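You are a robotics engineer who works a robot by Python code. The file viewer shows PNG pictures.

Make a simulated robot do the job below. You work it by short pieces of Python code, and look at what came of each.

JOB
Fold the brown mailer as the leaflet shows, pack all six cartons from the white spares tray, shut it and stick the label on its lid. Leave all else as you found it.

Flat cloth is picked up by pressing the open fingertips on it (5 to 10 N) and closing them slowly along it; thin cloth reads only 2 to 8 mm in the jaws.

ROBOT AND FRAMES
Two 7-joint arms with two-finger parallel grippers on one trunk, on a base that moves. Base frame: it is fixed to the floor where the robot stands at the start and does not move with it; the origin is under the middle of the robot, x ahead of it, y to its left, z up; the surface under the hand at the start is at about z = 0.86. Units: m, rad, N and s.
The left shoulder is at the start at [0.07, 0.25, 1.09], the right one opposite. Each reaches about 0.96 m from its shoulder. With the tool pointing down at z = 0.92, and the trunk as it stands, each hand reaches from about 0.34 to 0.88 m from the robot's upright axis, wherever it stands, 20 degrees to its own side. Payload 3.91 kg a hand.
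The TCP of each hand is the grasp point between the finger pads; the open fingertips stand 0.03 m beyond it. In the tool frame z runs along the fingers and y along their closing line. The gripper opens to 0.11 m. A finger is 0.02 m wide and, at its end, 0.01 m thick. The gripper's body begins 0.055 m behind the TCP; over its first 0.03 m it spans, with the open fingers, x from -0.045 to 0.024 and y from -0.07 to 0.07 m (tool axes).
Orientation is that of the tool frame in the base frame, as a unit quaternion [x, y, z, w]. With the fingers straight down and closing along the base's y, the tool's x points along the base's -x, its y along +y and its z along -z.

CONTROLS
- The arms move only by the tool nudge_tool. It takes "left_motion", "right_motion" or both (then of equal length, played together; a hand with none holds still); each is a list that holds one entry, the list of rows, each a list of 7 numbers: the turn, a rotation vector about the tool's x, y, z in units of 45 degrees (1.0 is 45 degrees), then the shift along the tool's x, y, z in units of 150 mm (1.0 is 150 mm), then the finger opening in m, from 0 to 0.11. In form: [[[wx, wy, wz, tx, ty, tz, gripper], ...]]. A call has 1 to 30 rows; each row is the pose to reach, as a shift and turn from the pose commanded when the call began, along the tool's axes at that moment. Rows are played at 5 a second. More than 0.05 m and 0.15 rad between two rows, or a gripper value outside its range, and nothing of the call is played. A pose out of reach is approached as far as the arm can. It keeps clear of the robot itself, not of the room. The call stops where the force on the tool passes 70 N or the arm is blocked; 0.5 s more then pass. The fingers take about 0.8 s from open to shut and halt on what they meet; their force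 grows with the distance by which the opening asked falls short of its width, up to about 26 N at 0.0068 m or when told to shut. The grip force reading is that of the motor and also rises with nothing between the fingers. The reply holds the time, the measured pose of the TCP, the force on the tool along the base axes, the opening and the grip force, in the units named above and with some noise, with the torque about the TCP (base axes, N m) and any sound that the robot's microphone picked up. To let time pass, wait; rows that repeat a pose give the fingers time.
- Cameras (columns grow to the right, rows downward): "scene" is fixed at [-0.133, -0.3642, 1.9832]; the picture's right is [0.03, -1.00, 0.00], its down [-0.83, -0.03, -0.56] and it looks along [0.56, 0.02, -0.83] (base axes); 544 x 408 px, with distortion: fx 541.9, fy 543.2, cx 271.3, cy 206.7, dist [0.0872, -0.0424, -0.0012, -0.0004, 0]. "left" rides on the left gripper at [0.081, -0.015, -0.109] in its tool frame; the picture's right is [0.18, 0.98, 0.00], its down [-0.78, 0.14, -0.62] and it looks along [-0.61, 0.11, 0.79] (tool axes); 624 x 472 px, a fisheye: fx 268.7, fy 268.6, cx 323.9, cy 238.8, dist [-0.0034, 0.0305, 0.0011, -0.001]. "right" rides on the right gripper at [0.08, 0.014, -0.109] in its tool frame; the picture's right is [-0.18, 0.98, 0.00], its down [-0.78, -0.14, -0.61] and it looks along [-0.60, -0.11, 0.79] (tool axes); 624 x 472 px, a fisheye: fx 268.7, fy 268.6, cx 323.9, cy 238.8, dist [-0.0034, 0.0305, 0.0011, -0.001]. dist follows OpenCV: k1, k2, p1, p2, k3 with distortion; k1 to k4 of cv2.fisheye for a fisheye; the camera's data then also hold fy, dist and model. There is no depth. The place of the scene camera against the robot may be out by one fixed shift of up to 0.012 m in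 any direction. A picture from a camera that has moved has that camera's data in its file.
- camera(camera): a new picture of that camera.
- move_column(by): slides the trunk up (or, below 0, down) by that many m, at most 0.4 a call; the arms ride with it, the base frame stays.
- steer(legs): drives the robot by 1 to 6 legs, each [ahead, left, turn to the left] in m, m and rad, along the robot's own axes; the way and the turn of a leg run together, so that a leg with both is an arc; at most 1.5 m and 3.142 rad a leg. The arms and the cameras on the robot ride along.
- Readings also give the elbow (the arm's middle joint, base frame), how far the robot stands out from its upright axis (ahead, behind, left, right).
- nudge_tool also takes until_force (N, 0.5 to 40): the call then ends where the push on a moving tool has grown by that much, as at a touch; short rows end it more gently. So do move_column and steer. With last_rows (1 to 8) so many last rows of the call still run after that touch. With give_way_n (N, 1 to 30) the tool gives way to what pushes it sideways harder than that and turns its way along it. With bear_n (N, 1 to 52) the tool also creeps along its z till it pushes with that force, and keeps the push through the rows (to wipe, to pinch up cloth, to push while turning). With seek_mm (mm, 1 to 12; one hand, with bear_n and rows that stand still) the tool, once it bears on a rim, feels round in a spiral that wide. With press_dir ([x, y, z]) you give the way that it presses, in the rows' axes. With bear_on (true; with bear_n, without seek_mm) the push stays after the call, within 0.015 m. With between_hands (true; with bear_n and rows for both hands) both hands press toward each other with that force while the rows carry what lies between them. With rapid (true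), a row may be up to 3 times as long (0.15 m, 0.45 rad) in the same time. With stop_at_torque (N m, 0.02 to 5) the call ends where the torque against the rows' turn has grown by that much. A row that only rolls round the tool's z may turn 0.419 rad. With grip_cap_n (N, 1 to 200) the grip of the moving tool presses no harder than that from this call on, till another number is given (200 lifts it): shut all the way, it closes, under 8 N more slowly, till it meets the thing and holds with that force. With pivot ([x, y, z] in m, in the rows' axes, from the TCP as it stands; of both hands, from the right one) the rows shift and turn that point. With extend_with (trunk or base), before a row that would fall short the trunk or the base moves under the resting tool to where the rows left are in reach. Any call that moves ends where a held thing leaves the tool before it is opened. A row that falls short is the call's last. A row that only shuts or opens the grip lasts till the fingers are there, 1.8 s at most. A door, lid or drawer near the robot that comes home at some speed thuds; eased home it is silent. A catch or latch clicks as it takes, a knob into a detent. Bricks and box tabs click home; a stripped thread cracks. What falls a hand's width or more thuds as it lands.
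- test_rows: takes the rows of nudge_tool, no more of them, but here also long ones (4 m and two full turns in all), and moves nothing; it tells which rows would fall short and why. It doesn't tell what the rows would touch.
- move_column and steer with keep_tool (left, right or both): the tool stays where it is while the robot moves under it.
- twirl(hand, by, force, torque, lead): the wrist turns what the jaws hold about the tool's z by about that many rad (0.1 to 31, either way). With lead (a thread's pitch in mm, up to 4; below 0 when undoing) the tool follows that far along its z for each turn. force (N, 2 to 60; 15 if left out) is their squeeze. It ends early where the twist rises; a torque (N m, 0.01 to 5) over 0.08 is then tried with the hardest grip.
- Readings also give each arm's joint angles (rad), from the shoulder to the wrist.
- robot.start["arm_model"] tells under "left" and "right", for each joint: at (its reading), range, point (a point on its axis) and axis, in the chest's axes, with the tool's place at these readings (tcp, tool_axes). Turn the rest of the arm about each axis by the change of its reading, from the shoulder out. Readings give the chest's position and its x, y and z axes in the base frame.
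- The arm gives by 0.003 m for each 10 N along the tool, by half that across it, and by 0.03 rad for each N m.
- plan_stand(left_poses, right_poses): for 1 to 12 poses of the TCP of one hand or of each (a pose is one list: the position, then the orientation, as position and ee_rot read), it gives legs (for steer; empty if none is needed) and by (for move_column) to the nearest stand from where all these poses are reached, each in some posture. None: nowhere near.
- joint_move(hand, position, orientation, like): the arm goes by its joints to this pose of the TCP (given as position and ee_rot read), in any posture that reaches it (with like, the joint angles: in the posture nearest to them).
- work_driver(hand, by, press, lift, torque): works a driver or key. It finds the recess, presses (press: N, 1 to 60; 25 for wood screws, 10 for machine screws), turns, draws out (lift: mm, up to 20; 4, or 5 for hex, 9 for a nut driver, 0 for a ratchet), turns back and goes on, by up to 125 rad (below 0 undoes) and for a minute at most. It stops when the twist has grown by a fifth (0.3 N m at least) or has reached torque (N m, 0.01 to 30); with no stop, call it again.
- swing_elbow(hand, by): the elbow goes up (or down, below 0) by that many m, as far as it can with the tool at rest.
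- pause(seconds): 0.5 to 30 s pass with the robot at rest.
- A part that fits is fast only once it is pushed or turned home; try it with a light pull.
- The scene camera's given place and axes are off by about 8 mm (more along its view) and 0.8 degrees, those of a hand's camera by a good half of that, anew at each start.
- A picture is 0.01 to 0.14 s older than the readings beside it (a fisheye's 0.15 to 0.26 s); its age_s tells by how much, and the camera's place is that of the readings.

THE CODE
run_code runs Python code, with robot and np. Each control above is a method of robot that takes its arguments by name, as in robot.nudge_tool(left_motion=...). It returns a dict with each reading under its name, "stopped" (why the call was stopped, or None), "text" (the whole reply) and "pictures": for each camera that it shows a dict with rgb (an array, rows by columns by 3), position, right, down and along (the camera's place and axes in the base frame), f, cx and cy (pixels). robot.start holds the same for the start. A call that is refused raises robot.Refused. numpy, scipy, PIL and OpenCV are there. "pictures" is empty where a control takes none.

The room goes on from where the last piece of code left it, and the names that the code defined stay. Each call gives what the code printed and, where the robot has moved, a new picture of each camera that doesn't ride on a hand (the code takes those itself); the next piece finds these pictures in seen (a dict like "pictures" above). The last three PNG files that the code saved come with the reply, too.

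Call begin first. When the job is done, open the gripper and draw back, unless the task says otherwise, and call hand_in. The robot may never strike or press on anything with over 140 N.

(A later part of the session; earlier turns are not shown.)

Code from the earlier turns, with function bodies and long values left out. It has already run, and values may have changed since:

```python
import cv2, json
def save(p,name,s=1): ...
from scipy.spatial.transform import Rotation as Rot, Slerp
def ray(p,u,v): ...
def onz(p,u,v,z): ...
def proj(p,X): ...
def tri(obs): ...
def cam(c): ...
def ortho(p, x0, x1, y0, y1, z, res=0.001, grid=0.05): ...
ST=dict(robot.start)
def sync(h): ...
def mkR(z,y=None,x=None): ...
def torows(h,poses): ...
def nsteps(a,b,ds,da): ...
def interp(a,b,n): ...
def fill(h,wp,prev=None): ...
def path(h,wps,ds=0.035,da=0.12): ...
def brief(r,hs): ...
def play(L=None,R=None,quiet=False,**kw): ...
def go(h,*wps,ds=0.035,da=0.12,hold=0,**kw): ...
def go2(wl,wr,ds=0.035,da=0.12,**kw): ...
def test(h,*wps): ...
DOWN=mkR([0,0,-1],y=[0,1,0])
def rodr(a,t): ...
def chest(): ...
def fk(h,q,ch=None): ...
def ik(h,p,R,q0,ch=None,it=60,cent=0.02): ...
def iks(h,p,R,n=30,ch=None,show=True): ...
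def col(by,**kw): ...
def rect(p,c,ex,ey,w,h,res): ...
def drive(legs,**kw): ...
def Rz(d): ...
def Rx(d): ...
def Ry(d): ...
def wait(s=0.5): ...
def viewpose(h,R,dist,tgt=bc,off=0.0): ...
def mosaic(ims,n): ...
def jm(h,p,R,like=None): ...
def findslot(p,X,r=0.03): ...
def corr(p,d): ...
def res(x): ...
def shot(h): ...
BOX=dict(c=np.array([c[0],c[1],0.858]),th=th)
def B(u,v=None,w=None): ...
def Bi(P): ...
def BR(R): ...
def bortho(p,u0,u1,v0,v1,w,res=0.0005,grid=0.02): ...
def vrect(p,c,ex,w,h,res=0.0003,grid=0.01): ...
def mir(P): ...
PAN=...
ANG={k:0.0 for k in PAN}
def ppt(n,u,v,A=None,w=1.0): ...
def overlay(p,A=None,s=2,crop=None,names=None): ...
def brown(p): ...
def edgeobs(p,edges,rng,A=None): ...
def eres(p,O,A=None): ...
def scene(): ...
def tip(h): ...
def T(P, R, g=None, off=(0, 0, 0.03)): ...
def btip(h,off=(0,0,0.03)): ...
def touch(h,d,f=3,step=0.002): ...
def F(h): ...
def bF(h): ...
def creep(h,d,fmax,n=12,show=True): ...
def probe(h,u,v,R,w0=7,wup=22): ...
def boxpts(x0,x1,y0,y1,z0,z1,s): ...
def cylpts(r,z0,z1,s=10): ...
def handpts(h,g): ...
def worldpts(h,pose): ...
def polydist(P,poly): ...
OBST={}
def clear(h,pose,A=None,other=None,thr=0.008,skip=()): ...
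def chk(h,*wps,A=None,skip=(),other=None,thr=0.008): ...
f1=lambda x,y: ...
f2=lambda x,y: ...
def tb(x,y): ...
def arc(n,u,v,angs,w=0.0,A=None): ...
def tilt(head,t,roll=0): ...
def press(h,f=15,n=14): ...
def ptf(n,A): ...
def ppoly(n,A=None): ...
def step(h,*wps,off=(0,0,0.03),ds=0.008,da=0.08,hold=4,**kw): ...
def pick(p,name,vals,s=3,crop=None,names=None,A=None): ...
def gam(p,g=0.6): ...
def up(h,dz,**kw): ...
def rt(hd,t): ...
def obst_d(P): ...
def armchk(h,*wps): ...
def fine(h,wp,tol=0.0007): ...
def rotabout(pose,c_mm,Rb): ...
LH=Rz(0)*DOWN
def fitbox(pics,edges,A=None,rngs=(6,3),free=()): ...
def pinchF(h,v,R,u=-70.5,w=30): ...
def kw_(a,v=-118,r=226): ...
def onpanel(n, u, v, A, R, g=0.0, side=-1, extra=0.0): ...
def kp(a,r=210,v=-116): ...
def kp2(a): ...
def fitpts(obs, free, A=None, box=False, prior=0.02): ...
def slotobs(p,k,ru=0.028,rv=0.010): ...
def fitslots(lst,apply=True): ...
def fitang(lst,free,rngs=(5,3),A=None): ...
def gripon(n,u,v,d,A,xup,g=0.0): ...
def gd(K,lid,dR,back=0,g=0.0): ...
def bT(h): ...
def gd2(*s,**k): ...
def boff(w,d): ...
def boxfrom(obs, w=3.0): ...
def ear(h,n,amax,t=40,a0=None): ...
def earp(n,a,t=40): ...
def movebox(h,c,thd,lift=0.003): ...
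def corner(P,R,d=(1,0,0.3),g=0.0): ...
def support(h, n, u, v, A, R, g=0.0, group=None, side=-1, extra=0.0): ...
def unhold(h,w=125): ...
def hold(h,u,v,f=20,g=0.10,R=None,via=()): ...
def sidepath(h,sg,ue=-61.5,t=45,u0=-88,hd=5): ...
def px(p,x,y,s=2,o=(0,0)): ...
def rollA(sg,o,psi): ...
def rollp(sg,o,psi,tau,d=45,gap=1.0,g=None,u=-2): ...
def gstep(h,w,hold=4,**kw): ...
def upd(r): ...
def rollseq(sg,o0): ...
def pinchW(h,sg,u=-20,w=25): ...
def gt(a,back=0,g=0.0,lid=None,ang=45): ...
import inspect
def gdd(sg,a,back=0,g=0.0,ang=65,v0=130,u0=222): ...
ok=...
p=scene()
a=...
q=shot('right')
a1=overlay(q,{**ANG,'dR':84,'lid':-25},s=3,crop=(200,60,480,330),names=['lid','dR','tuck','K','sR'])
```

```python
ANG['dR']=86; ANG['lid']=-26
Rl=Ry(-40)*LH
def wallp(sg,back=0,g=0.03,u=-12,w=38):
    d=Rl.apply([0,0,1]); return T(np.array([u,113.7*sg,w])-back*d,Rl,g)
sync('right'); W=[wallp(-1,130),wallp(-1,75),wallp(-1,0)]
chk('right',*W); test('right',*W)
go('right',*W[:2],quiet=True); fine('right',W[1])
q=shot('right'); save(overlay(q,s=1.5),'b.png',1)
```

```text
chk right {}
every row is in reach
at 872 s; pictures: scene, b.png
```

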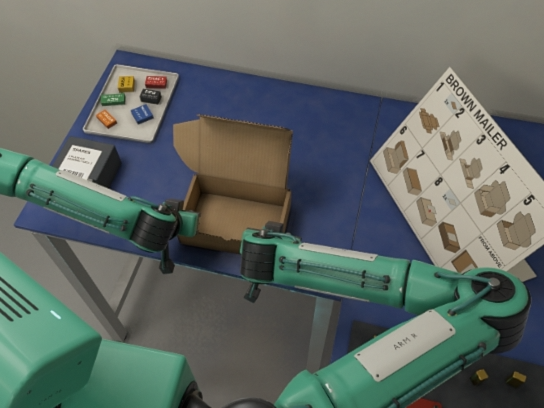

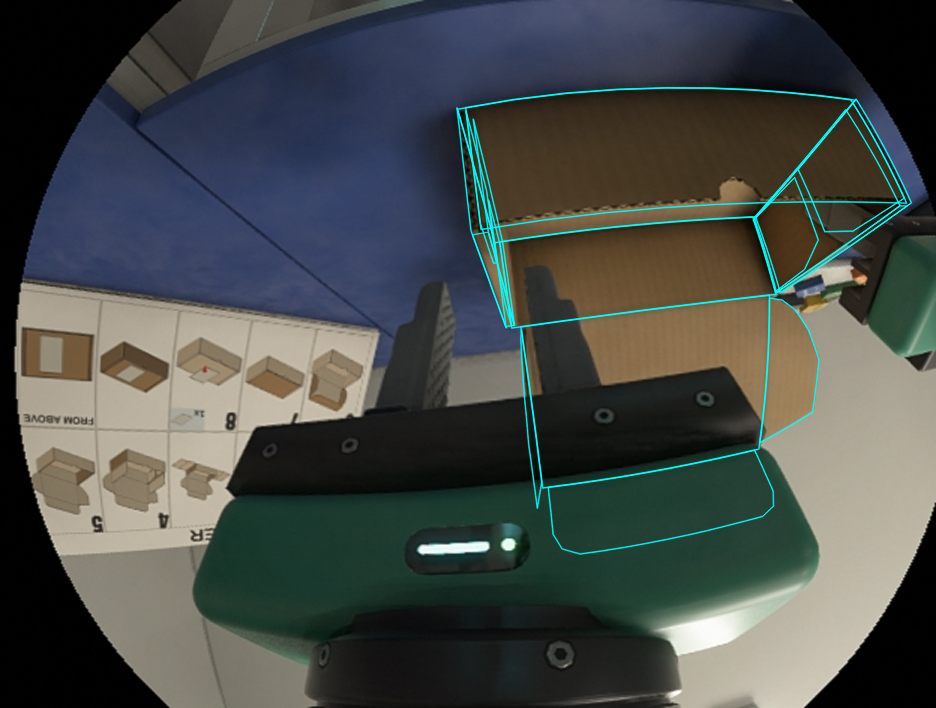

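```python
go('right',wallp(-1,0),ds=0.014,quiet=True); fine('right',wallp(-1,0))
go('right',(None,None,0.018),hold=2,quiet=True); go('right',(None,None,0.0),hold=5)
go('left',(None,None,0.03),hold=3,quiet=True); sync('left'); go('left',wallp(1,90),ds=0.02)
w0=gdd(1,0,60,0.05)[0]
w1=gdd(1,45,100,0.05)[0]
chk('left',w1,w0); armchk('left',w1,w0); test('left',w1,w0,*[gdd(1,a)[0] for a in (0,30,60,90,110,130)])
for a in (0,30,60,90,110,130):
    w,A=gdd(1,a); print(a,clear('left',w,A,skip=('fp-dL','fm-dL')))
print({k:round(v,3) for k,v in obst_d(np.vstack(list(worldpts('left',w0).values()))).items()})
```

```text
R p=[ 0.4763 -0.3492  0.9206] err=[ 1.5  0.4 -0.4] ae=0.010 F=[0.49, 3.17, -0.09] T=[-0.06, 0.01, -0.04] w=0.0092 g=26.2
right joints allow a turn about the tool's z of: [2.967, -5.061]
L p=[ 0.4581 -0.1157  0.99  ] err=[ 0.8 -0.1  0.1] ae=0.005 F=[1.5, 0.0, -0.1] T=[-0.01, 0.01, -0.01] w=0.03 g=0.0
left joints allow a turn about the tool's z of: [5.585, -2.618]
chk left {}
arm left {} [ 1.09  0.41 -0.83  0.9   2.08 -1.54 -0.92]
every row is in reach
0 {}
30 {}
60 {}
90 {}
110 {}
130 {'fm-lid': np.float64(7.2)}
{'table': np.float64(0.125), 'disp': np.float64(0.04), 'tray': np.float64(0.112), 'wall': np.float64(0.305), 'side': np.float64(0.541), 'pegs': np.float64(0.585), 'leaf': np.float64(inf)}
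at 880 s; pictures: scene
```

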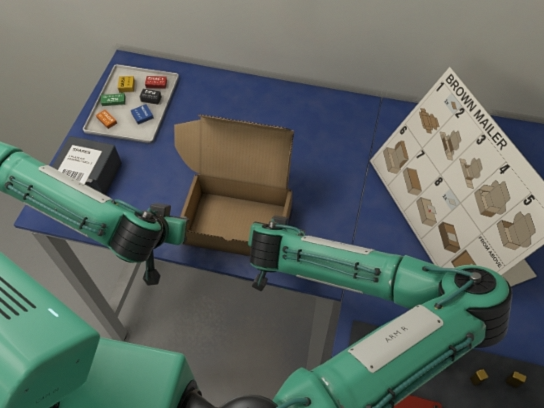

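```python
sync('left'); go('left',w1,w0,ds=0.025,da=0.1); fine('left',w0)
q=shot('left'); save(overlay(q,s=1.5),'b.png',1)
p=scene(); save(overlay(p,s=3,crop=(60,60,420,330)),'a.png',1)
```

```text
L p=[ 0.69   -0.058   1.0342] err=[-0.4 -0.7  0.5] ae=0.006 F=[0.3, -0.4, 0.7] T=[-0.03, 0.02, 0.02] w=0.0503 g=0.1
left joints allow a turn about the tool's z of: [2.094, -4.189]
at 886 s; pictures: scene, b.png, a.png
```

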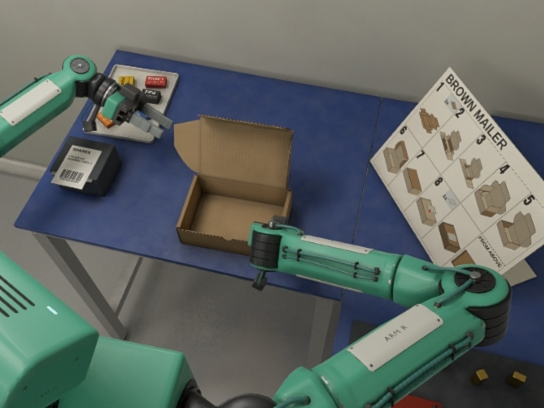

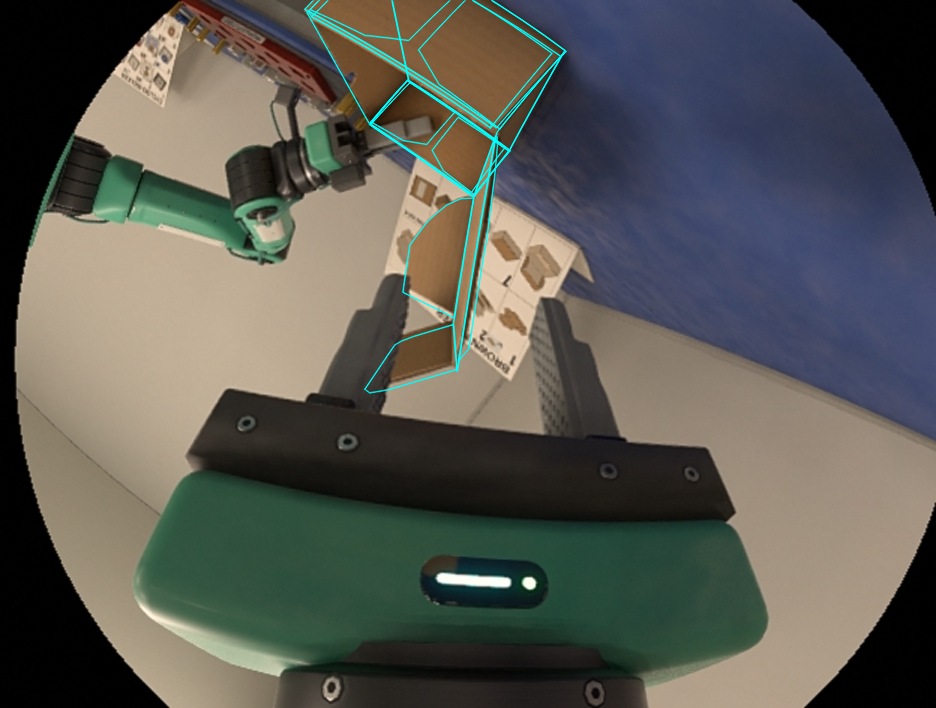

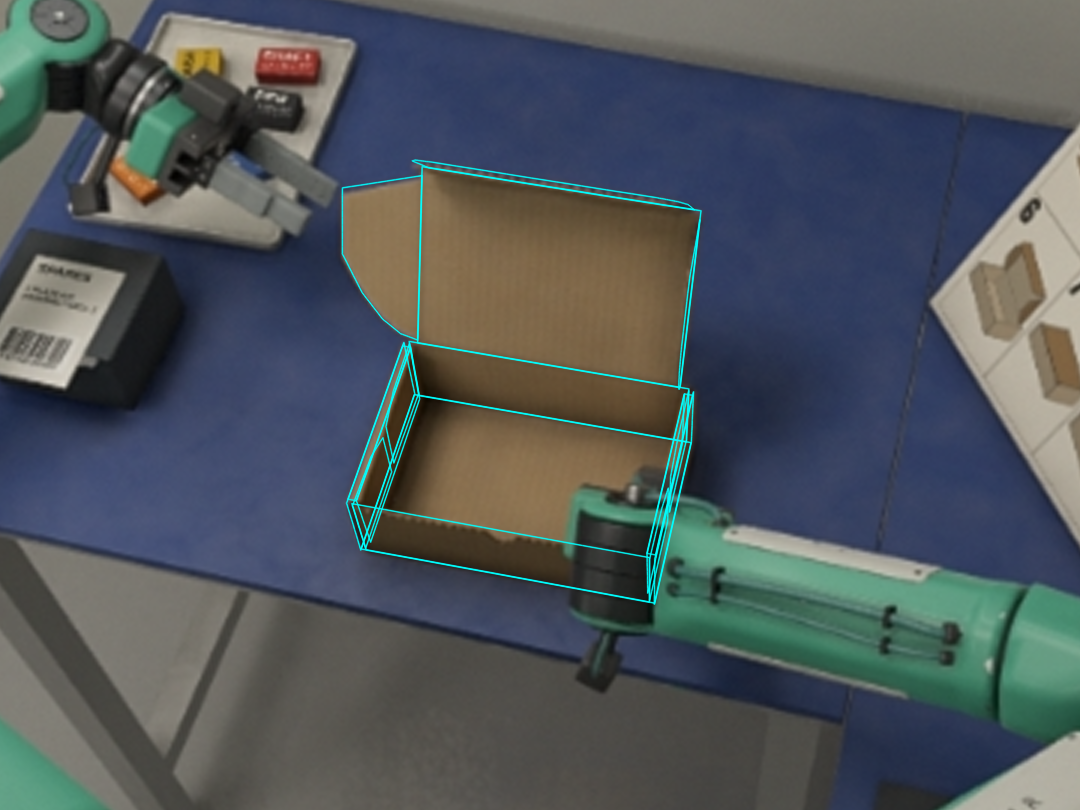

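```python
for n,sg in (('dL',1),('dR',-1)):
    a,b,c,P=PAN[n]; PAN[n]=(a,(0,104.5*sg),c,[(u,104.5*sg if abs(v)==106 else v) for u,v in P])
ANG['lid']=-25
go('left',gdd(1,0,0,0.05)[0],ds=0.015,quiet=True); fine('left',gdd(1,0,0,0.05)[0])
go('left',(None,None,0.012),hold=2,quiet=True); go('left',(None,None,0.0),hold=5)
ok=True
for a in (15,30,45,60,75,90,105,120,132):
    r=step('left',*[gdd(1,b)[0] for b in (a-10,a-5,a)],da=0.1,hold=2); print(a,np.round(ST['left_torque'],2))
    if r.get('bad') or np.linalg.norm(F('left'))>9: ok=False; break
p=scene(); save(overlay(p,{**ANG,'dL':a},s=3,crop=(60,60,420,330)),'a.png',1)
if ok:
    for a in (115,100,88):
        r=step('left',*[gdd(1,b)[0] for b in (a+8,a+4,a)],da=0.1,hold=2); print(a,np.round(ST['left_torque'],2))
    go('left',(None,None,0.04),hold=4)
    ANG['dL']=88
    go('left',gdd(1,88,75,0.04)[0],ds=0.02,quiet=True); wait(0.5)
    q=shot('left'); save(overlay(q,s=2,names=['lid','dL','dR']),'b.png',1); save(q,'c.png',2)
```

```text
L p=[ 0.6665 -0.1079  1.0124] err=[-1.4  0.7  0.4] ae=0.006 F=[1.07, 0.26, -0.21] T=[0.01, -0.09, 0.06] w=0.0024 g=26.0
left joints allow a turn about the tool's z of: [2.094, -4.189]
l [104.  130.  145.2] [1.2 1.5 0.1] | other [ -11.4 -113.    37.6] [-1.4 -1.8 -0. ] 
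15 [ 0.05 -0.15 -0.03]
l [ 99.  127.1 147.4] [1.9 2.  0.4] | other [ -10.5 -114.1   37.9] [-2.  -2.3 -0.1] 
30 [-0.08 -0.19 -0.03]
l [ 95.6 122.9 150. ] [1.  1.9 0.1] | other [ -10.  -114.    37.9] [-1.3 -2.   0.3] 
45 [-0.02 -0.16 -0.07]
l [ 89.9 116.2 153.1] [1.9 2.3 0.7] | other [ -10.4 -114.4   37.8] [-1.9 -2.1  0.3] 
60 [-0.04 -0.19 -0.01]
l [ 87.1 109.2 153.6] [0.9 1.9 0.7] | other [ -10.3 -114.5   37.9] [-1.6 -1.5 -0.3] 
75 [-0.01 -0.15  0.03]
l [ 88.5 103.4 154.4] [1.3 1.9 0.6] | other [ -10.3 -114.5   37.9] [-1.6 -1.9  0.4] 
90 [-0.02 -0.21  0.02]
l [ 91.1  96.3 153.9] [ 0.5  0.6 -0.2] | other [ -10.1 -114.5   37.2] [-0.2 -0.9  0.1] 
105 [-0.02  0.03 -0.07]
l [ 90.5  90.  152.3] [0.7 1.  0.5] | other [ -10.5 -114.5   36.8] [-0.7 -0.3  0.2] 
120 [-0.07 -0.04 -0.04]
l [ 93.9  86.3 150.1] [1.  0.5 0.4] | other [ -11.  -113.5   36.3] [-1.  -0.5  0.4] 
132 [-0.16  0.01 -0.03]
l [ 91.5  92.6 153.1] [ 0.4  0.3 -0.4] | other [ -10.9 -113.6   36.5] [-0.7 -0.3  0.1] 
115 [-0.05 -0.03  0.01]
l [ 89.4  98.6 152.2] [ 0.5  0.1 -0.4] | other [ -10.9 -113.5   36.5] [-0.7 -0.5  0.4] 
100 [-0.01 -0.08 -0.03]
l [ 87.8 104.9 153.3] [ 0.5 -0.3 -0.8] | other [ -10.7 -112.9   36.6] [-0.2  0.3 -0.6] 
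88 [-0.03 -0.05  0.  ]
L p=[ 0.612  -0.1508  1.0371] err=[-0.9 -0.3  1.2] ae=0.004 F=[0.04, 0.08, -0.12] T=[-0.01, 0.0, 0.0] w=0.0402 g=0.1
left joints allow a turn about the tool's z of: [4.887, -2.618]
at 911 s; pictures: scene, a.png, b.png, c.png
```

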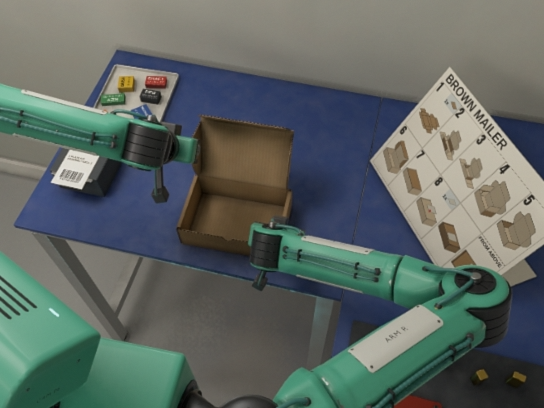

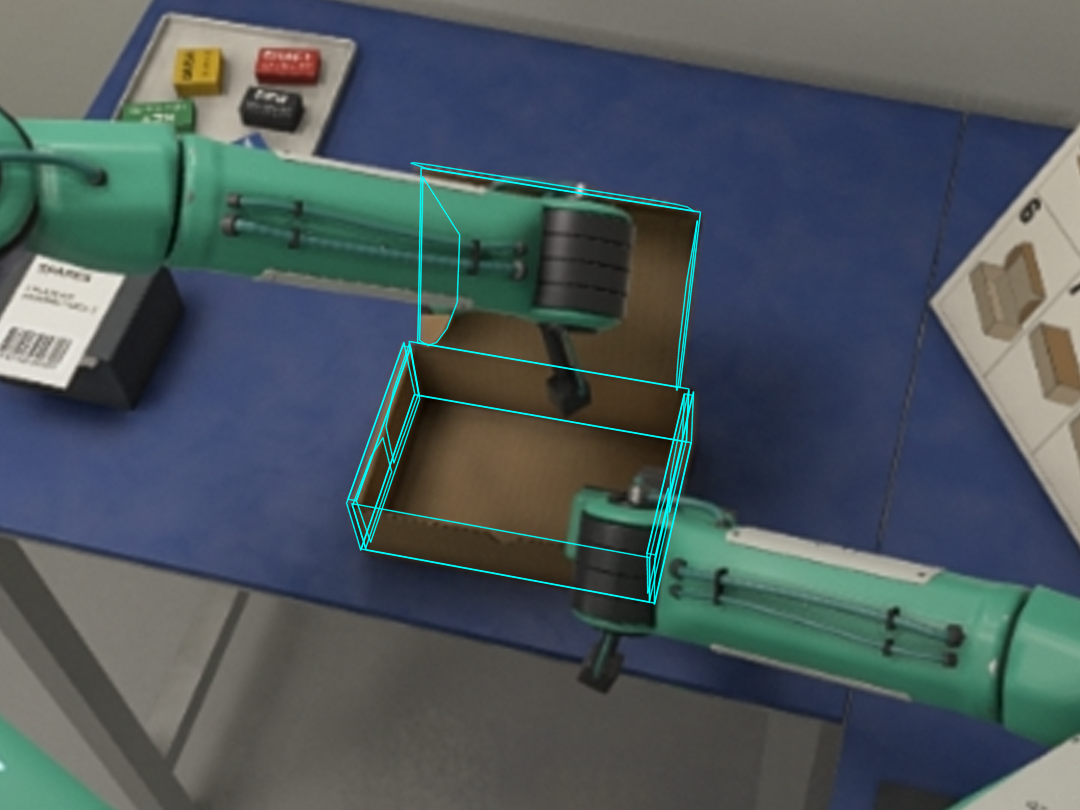

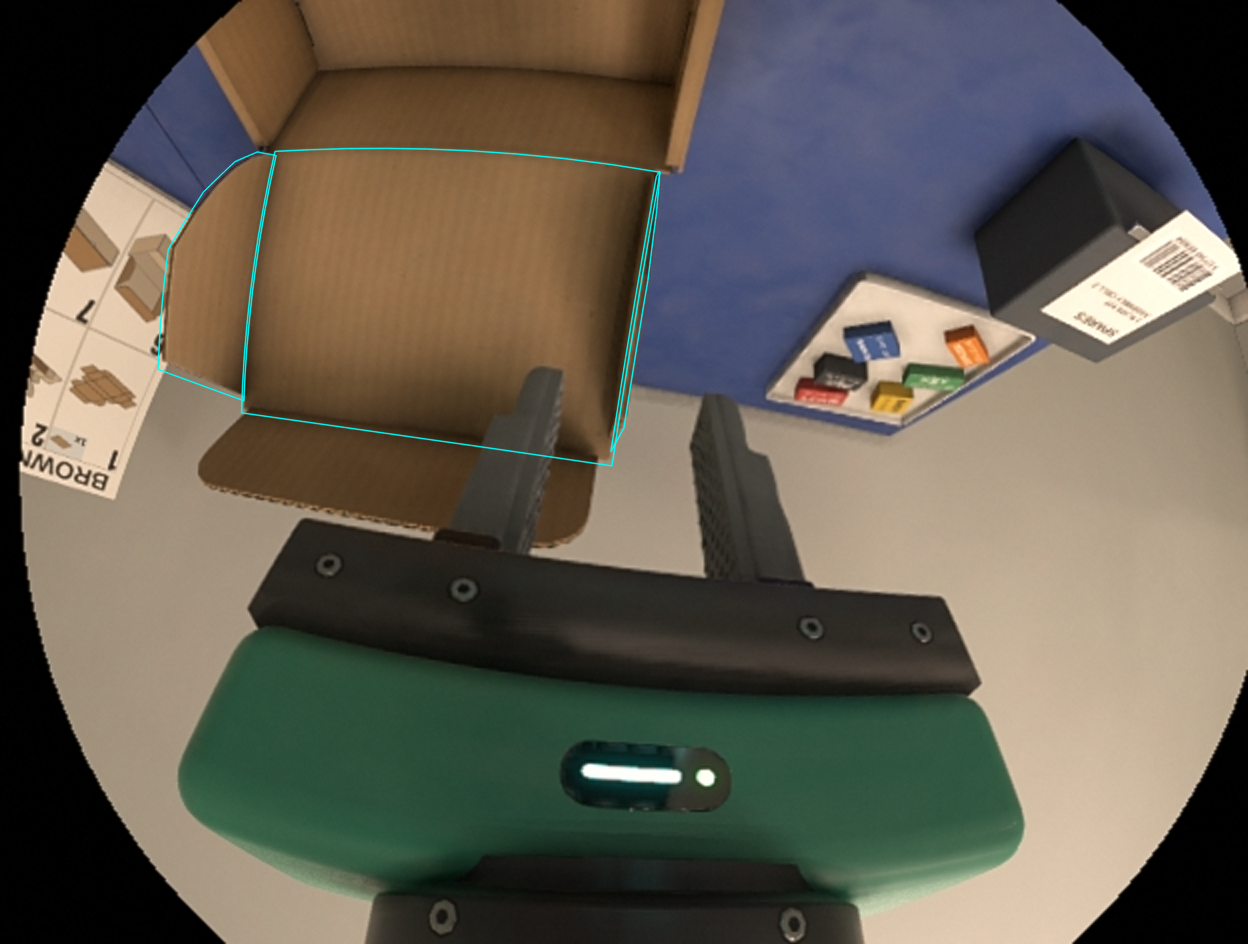

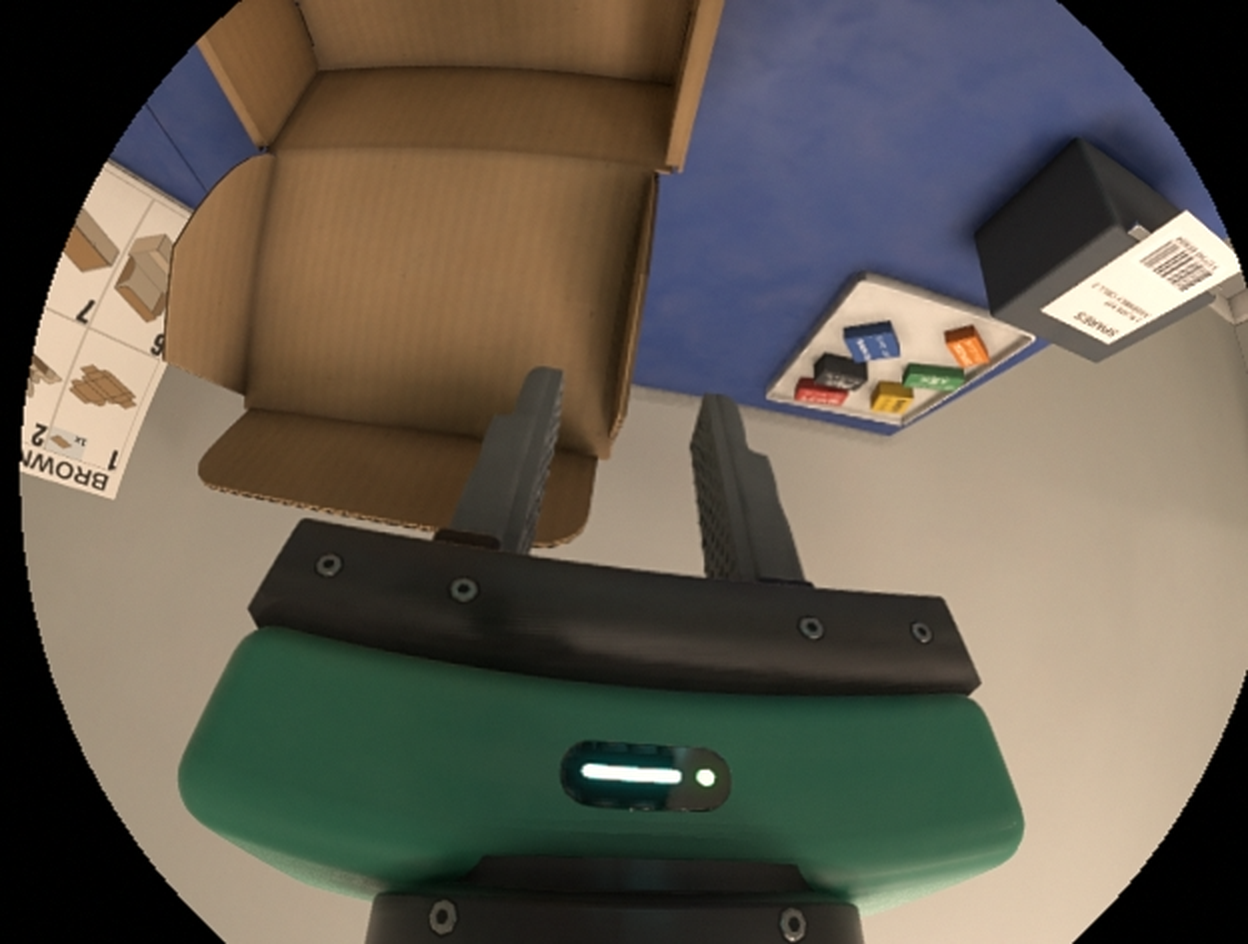

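```python
go('right',(None,None,0.03),hold=3,quiet=True); sync('right'); go('right',wallp(-1,90),ds=0.02,quiet=True)
wr=(np.array([0.40,-0.43,1.10]),BR(Ry(-15)*LH),0.03)
chk('right',wr); test('right',wr)
r=go('right',wr); print(r['text'])
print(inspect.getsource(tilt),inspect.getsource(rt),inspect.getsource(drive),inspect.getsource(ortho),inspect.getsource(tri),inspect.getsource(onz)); print(OBST)
```

```text
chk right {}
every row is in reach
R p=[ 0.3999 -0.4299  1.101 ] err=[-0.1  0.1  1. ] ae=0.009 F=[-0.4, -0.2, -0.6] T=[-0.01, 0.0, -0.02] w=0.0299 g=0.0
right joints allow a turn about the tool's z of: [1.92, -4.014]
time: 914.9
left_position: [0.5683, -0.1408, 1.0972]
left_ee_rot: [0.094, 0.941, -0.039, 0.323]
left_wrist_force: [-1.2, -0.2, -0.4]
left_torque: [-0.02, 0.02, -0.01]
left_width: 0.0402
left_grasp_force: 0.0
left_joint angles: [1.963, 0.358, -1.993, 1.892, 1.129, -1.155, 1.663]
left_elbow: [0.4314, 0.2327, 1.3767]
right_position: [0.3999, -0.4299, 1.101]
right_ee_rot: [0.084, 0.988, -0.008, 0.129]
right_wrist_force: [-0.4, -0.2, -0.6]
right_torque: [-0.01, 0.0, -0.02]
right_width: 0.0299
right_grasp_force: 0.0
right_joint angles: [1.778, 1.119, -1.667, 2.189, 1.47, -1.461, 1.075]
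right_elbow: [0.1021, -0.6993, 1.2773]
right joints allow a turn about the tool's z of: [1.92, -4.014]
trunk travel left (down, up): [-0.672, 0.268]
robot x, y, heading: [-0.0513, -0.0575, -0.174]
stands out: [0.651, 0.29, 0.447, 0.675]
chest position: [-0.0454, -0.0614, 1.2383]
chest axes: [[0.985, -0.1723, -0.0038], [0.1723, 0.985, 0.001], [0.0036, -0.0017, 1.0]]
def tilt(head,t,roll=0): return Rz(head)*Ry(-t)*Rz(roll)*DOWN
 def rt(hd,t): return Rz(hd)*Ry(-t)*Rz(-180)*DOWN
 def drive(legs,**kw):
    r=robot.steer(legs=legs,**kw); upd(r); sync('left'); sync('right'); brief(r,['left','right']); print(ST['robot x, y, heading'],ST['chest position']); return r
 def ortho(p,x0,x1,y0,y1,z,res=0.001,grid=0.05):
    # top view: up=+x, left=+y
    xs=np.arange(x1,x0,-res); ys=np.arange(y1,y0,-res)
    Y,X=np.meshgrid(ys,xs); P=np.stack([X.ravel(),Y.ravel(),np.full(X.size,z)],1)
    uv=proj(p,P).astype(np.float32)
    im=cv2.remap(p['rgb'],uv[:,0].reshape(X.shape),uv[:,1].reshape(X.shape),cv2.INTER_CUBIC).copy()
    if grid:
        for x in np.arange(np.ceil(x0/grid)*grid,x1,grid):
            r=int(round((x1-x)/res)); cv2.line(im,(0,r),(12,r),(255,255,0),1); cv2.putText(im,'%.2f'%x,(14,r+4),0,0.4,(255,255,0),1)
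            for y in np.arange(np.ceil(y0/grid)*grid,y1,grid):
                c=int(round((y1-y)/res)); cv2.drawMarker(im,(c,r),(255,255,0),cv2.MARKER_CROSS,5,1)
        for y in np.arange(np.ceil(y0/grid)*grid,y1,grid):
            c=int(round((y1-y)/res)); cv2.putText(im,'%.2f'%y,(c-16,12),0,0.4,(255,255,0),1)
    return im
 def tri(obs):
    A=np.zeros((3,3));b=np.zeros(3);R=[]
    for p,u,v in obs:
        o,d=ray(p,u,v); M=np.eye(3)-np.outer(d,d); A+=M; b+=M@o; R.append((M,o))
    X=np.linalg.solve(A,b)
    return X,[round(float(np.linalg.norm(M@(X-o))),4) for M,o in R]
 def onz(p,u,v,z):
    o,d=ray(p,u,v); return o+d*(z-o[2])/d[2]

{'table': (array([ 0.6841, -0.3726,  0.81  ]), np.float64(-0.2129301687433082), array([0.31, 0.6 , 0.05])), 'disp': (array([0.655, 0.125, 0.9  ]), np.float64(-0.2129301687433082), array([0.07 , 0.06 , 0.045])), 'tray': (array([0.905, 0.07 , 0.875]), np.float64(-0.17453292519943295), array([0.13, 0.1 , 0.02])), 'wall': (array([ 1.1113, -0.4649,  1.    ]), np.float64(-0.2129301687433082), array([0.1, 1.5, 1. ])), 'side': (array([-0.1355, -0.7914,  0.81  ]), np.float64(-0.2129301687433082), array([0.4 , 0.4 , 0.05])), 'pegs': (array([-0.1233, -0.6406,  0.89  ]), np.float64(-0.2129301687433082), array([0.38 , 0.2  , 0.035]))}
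at 915 s; pictures: scene
```

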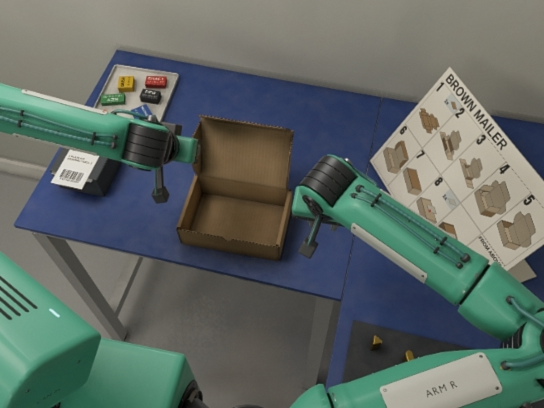

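```python
p=scene(); save(gam(p['rgb'],0.6) if True else p,'a.png',2.5)
for n,(u,v,z) in dict(legL=(122,340,0),legR=(305,392,0),baseFL=(185,354,0.3),baseFL2=(100,337,0.3)).items(): print(n,onz(p,u,v,z).round(3))
print(robot.start['text'][:1500])
```

```text
Traceback (most recent call last):
  File "code108", line 1, in <module>
    p=scene(); save(gam(p['rgb'],0.6) if True else p,'a.png',2.5)
                    ~~~^^^^^^^^^^^^^^
  File "code33", line 15, in gam
    q=dict(p); q['rgb']=(255*(p['rgb']/255.)**g).astype(np.uint8); return q
ValueError: dictionary update sequence element #0 has length 544; 2 is required
at 915 s; pictures: none, as the robot has not moved
```

```python
p=scene(); save(gam(p,0.6),'a.png',2.5)
for n,(u,v,z) in dict(legL=(122,340,0),legR=(305,392,0),baseFL=(185,354,0.3),baseFL2=(100,337,0.3)).items(): print(n,onz(p,u,v,z).round(3))
print(robot.start['text'][:1500])
```

```text
legL [0.529 0.233 0.   ]
legR [ 0.361 -0.447  0.   ]
baseFL [ 0.388 -0.06   0.3  ]
baseFL2 [0.436 0.215 0.3  ]
time: 0.0
left_position: [0.6199, 0.0075, 1.1018]
left_ee_rot: [0.0, 1.0, 0.001, -0.001]
left_wrist_force: [-0.3, 0.3, -0.2]
left_torque: [-0.01, 0.0, 0.01]
left_width: 0.11
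left_grasp_force: 0.1
left_joint angles: [1.663, 0.192, -1.155, 1.335, 1.559, -2.012, 1.161]
left_elbow: [0.4634, 0.3076, 1.1355]
right_position: [0.3746, -0.4042, 1.0691]
right_ee_rot: [0.0, 1.0, 0.0, 0.0]
right_wrist_force: [-0.4, -0.1, 0.5]
right_torque: [0.02, 0.02, 0.03]
right_width: 0.1101
right_grasp_force: 0.1
right_joint angles: [1.508, 1.433, -0.949, 2.225, -1.216, 2.011, -2.272]
right_elbow: [0.1396, -0.6444, 1.0949]
trunk travel left (down, up): [-0.525, 0.415]
robot x, y, heading: [0.0034, 0.0, -0.002]
stands out: [0.673, 0.29, 0.389, 0.723]
chest position: [0.0046, -0.0028, 1.0889]
chest axes: [[1.0, 0.0, -0.0035], [0.0, 1.0, 0.0016], [0.0035, -0.0016, 1.0]]
at 915 s; pictures: a.png
```

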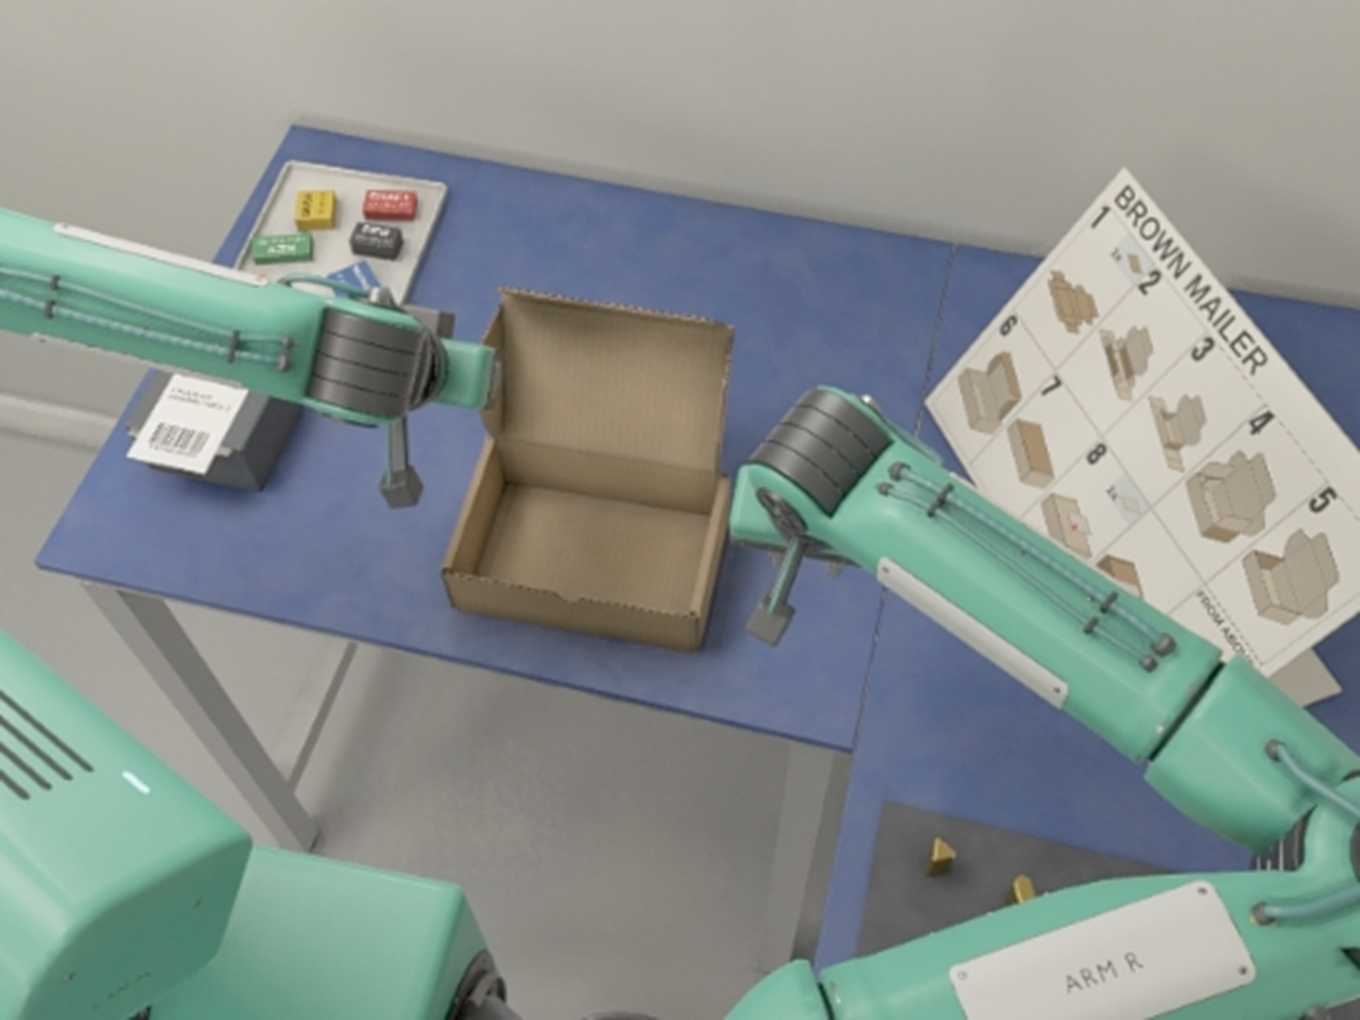

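```python
wl=(np.array([0.60,0.06,1.13]),Rz(-10)*Ry(-15)*DOWN,0.07)
wr=(np.array([0.33,-0.55,1.22]),Rz(-30)*Ry(-35)*DOWN,0.03)
chk('left',wl); test('left',wl); chk('right',wr); armchk('right',wr); test('right',wr)
q,e,J=ik('right',wr[0],wr[1],ST['right_joint angles']); print(J.round(3))
```

```text
chk left {}
every row is in reach
chk right {}
arm right {} [ 1.84  1.47 -1.39  2.33  1.33 -1.65  1.14]
every row is in reach
[[-0.01  -0.243  1.239]
 [-0.023 -0.317  1.239]
 [-0.033 -0.437  1.243]
 [-0.039 -0.717  1.261]
 [ 0.057 -0.656  1.302]
 [ 0.236 -0.496  1.376]
 [ 0.263 -0.511  1.331]]
at 915 s; pictures: scene
```

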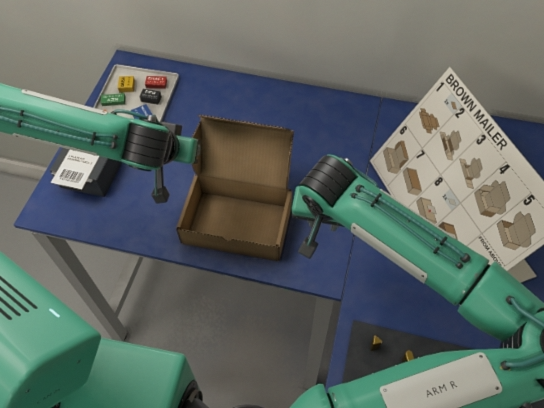

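```python
go2([wl],[wr])
r=drive([[0.19,0.05,0.0]]); print(r['stopped'])
q=shot('left'); save(q,'b.png',2)
```

```text
L p=[0.5977 0.0597 1.1341] err=[-2.3 -0.3  4.1] ae=0.003 F=[0.5, 0.9, 0.0] T=[0.0, -0.02, 0.0] w=0.0698 g=0.2
R p=[ 0.3306 -0.5496  1.2213] err=[0.6 0.4 1.3] ae=0.005 F=[-0.7, 0.9, 0.0] T=[-0.02, 0.02, 0.0] w=0.0299 g=0.1
left joints allow a turn about the tool's z of: [4.014, -1.92] | right joints allow a turn about the tool's z of: [1.745, -4.014]
L p=[0.7955 0.0744 1.136 ] err=[0. 0. 0.] ae=0.000 F=[0.3, -0.2, -0.7] T=[-0.02, 0.04, 0.0] w=0.0698 g=0.1
R p=[ 0.5261 -0.5346  1.2219] err=[0. 0. 0.] ae=0.000 F=[0.3, -0.4, 0.3] T=[0.01, -0.02, 0.0] w=0.0299 g=0.0
[0.1497, -0.039, -0.172] [0.1516, -0.0444, 1.2351]
None
at 920 s; pictures: scene, b.png
```

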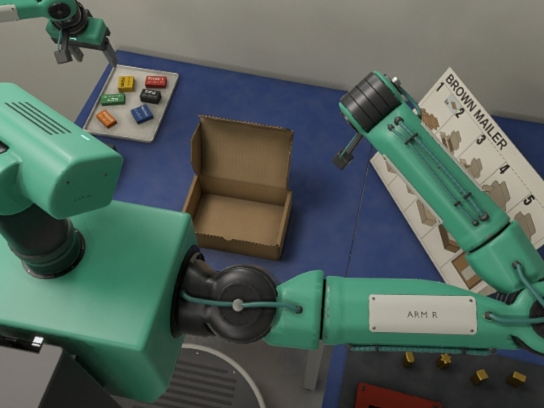

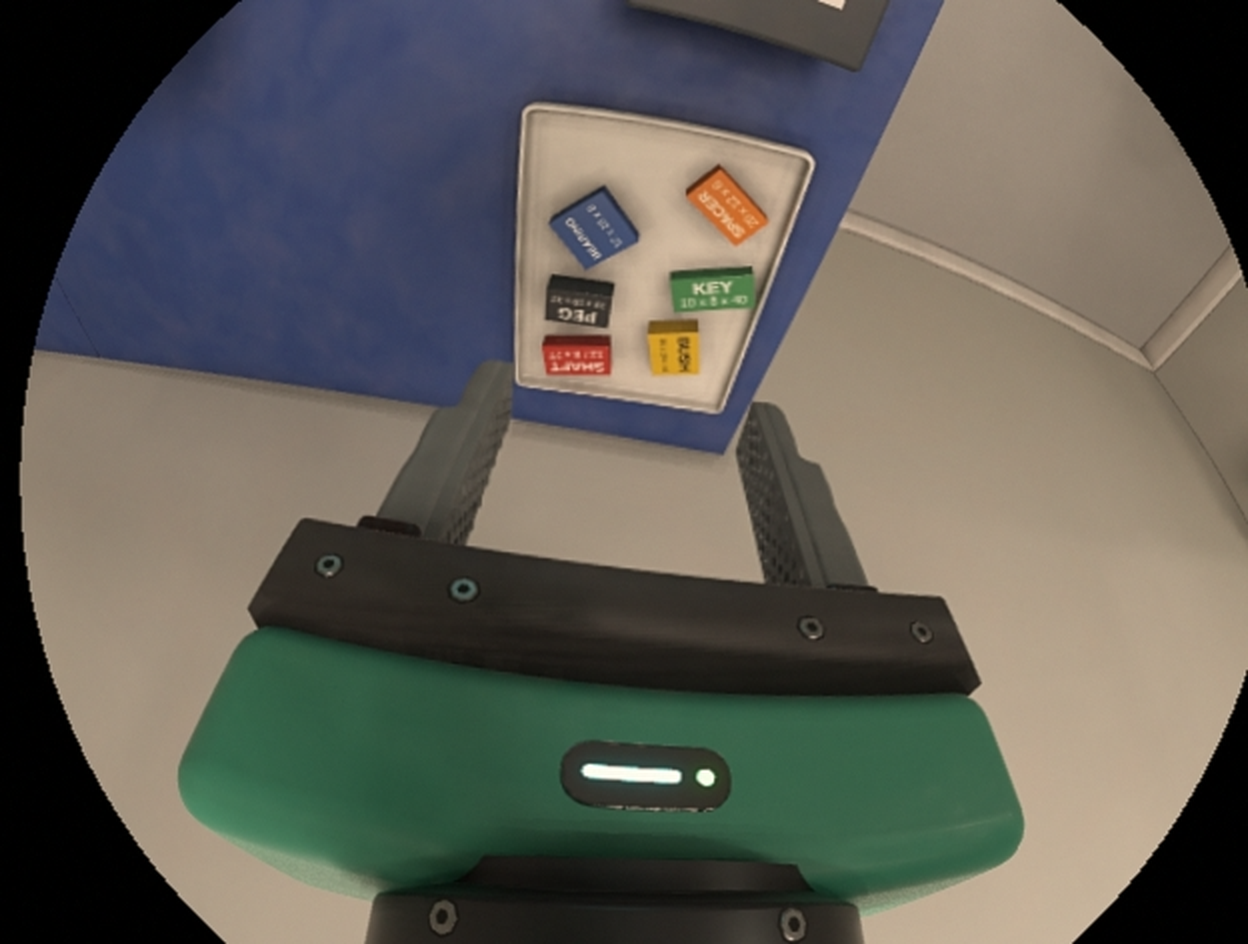

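```python
TP=[q]
V=[(np.array([0.88,0.06,0.97]),Rz(0)*Ry(-10)*DOWN,0.11),(np.array([0.99,0.06,0.98]),Rz(0)*Ry(-8)*DOWN,0.11)]
chk('left',*V); test('left',*V)
for i,w in enumerate(V):
    go('left',w); wait(0.5); TP.append(shot('left'))
save(TP[1],'a.png',2); save(TP[2],'b.png',2)
save(np.hstack([ortho(t,0.76,1.06,-0.06,0.2,0.885,0.0004,0.05) for t in TP[1:]]),'c.png',1)
```

```text
chk left {}
every row is in reach
L p=[0.8791 0.0592 0.9687] err=[-0.9 -0.8 -1.3] ae=0.005 F=[-0.7, -0.8, -1.0] T=[0.01, 0.02, 0.03] w=0.1101 g=0.0
left joints allow a turn about the tool's z of: [4.014, -1.92]
L p=[0.9906 0.0625 0.9799] err=[ 0.6  2.5 -0.1] ae=0.005 F=[0.6, 0.7, 0.8] T=[-0.01, 0.02, 0.01] w=0.1101 g=0.2
left joints allow a turn about the tool's z of: [3.491, -2.443]
at 925 s; pictures: scene, a.png, b.png, c.png
```

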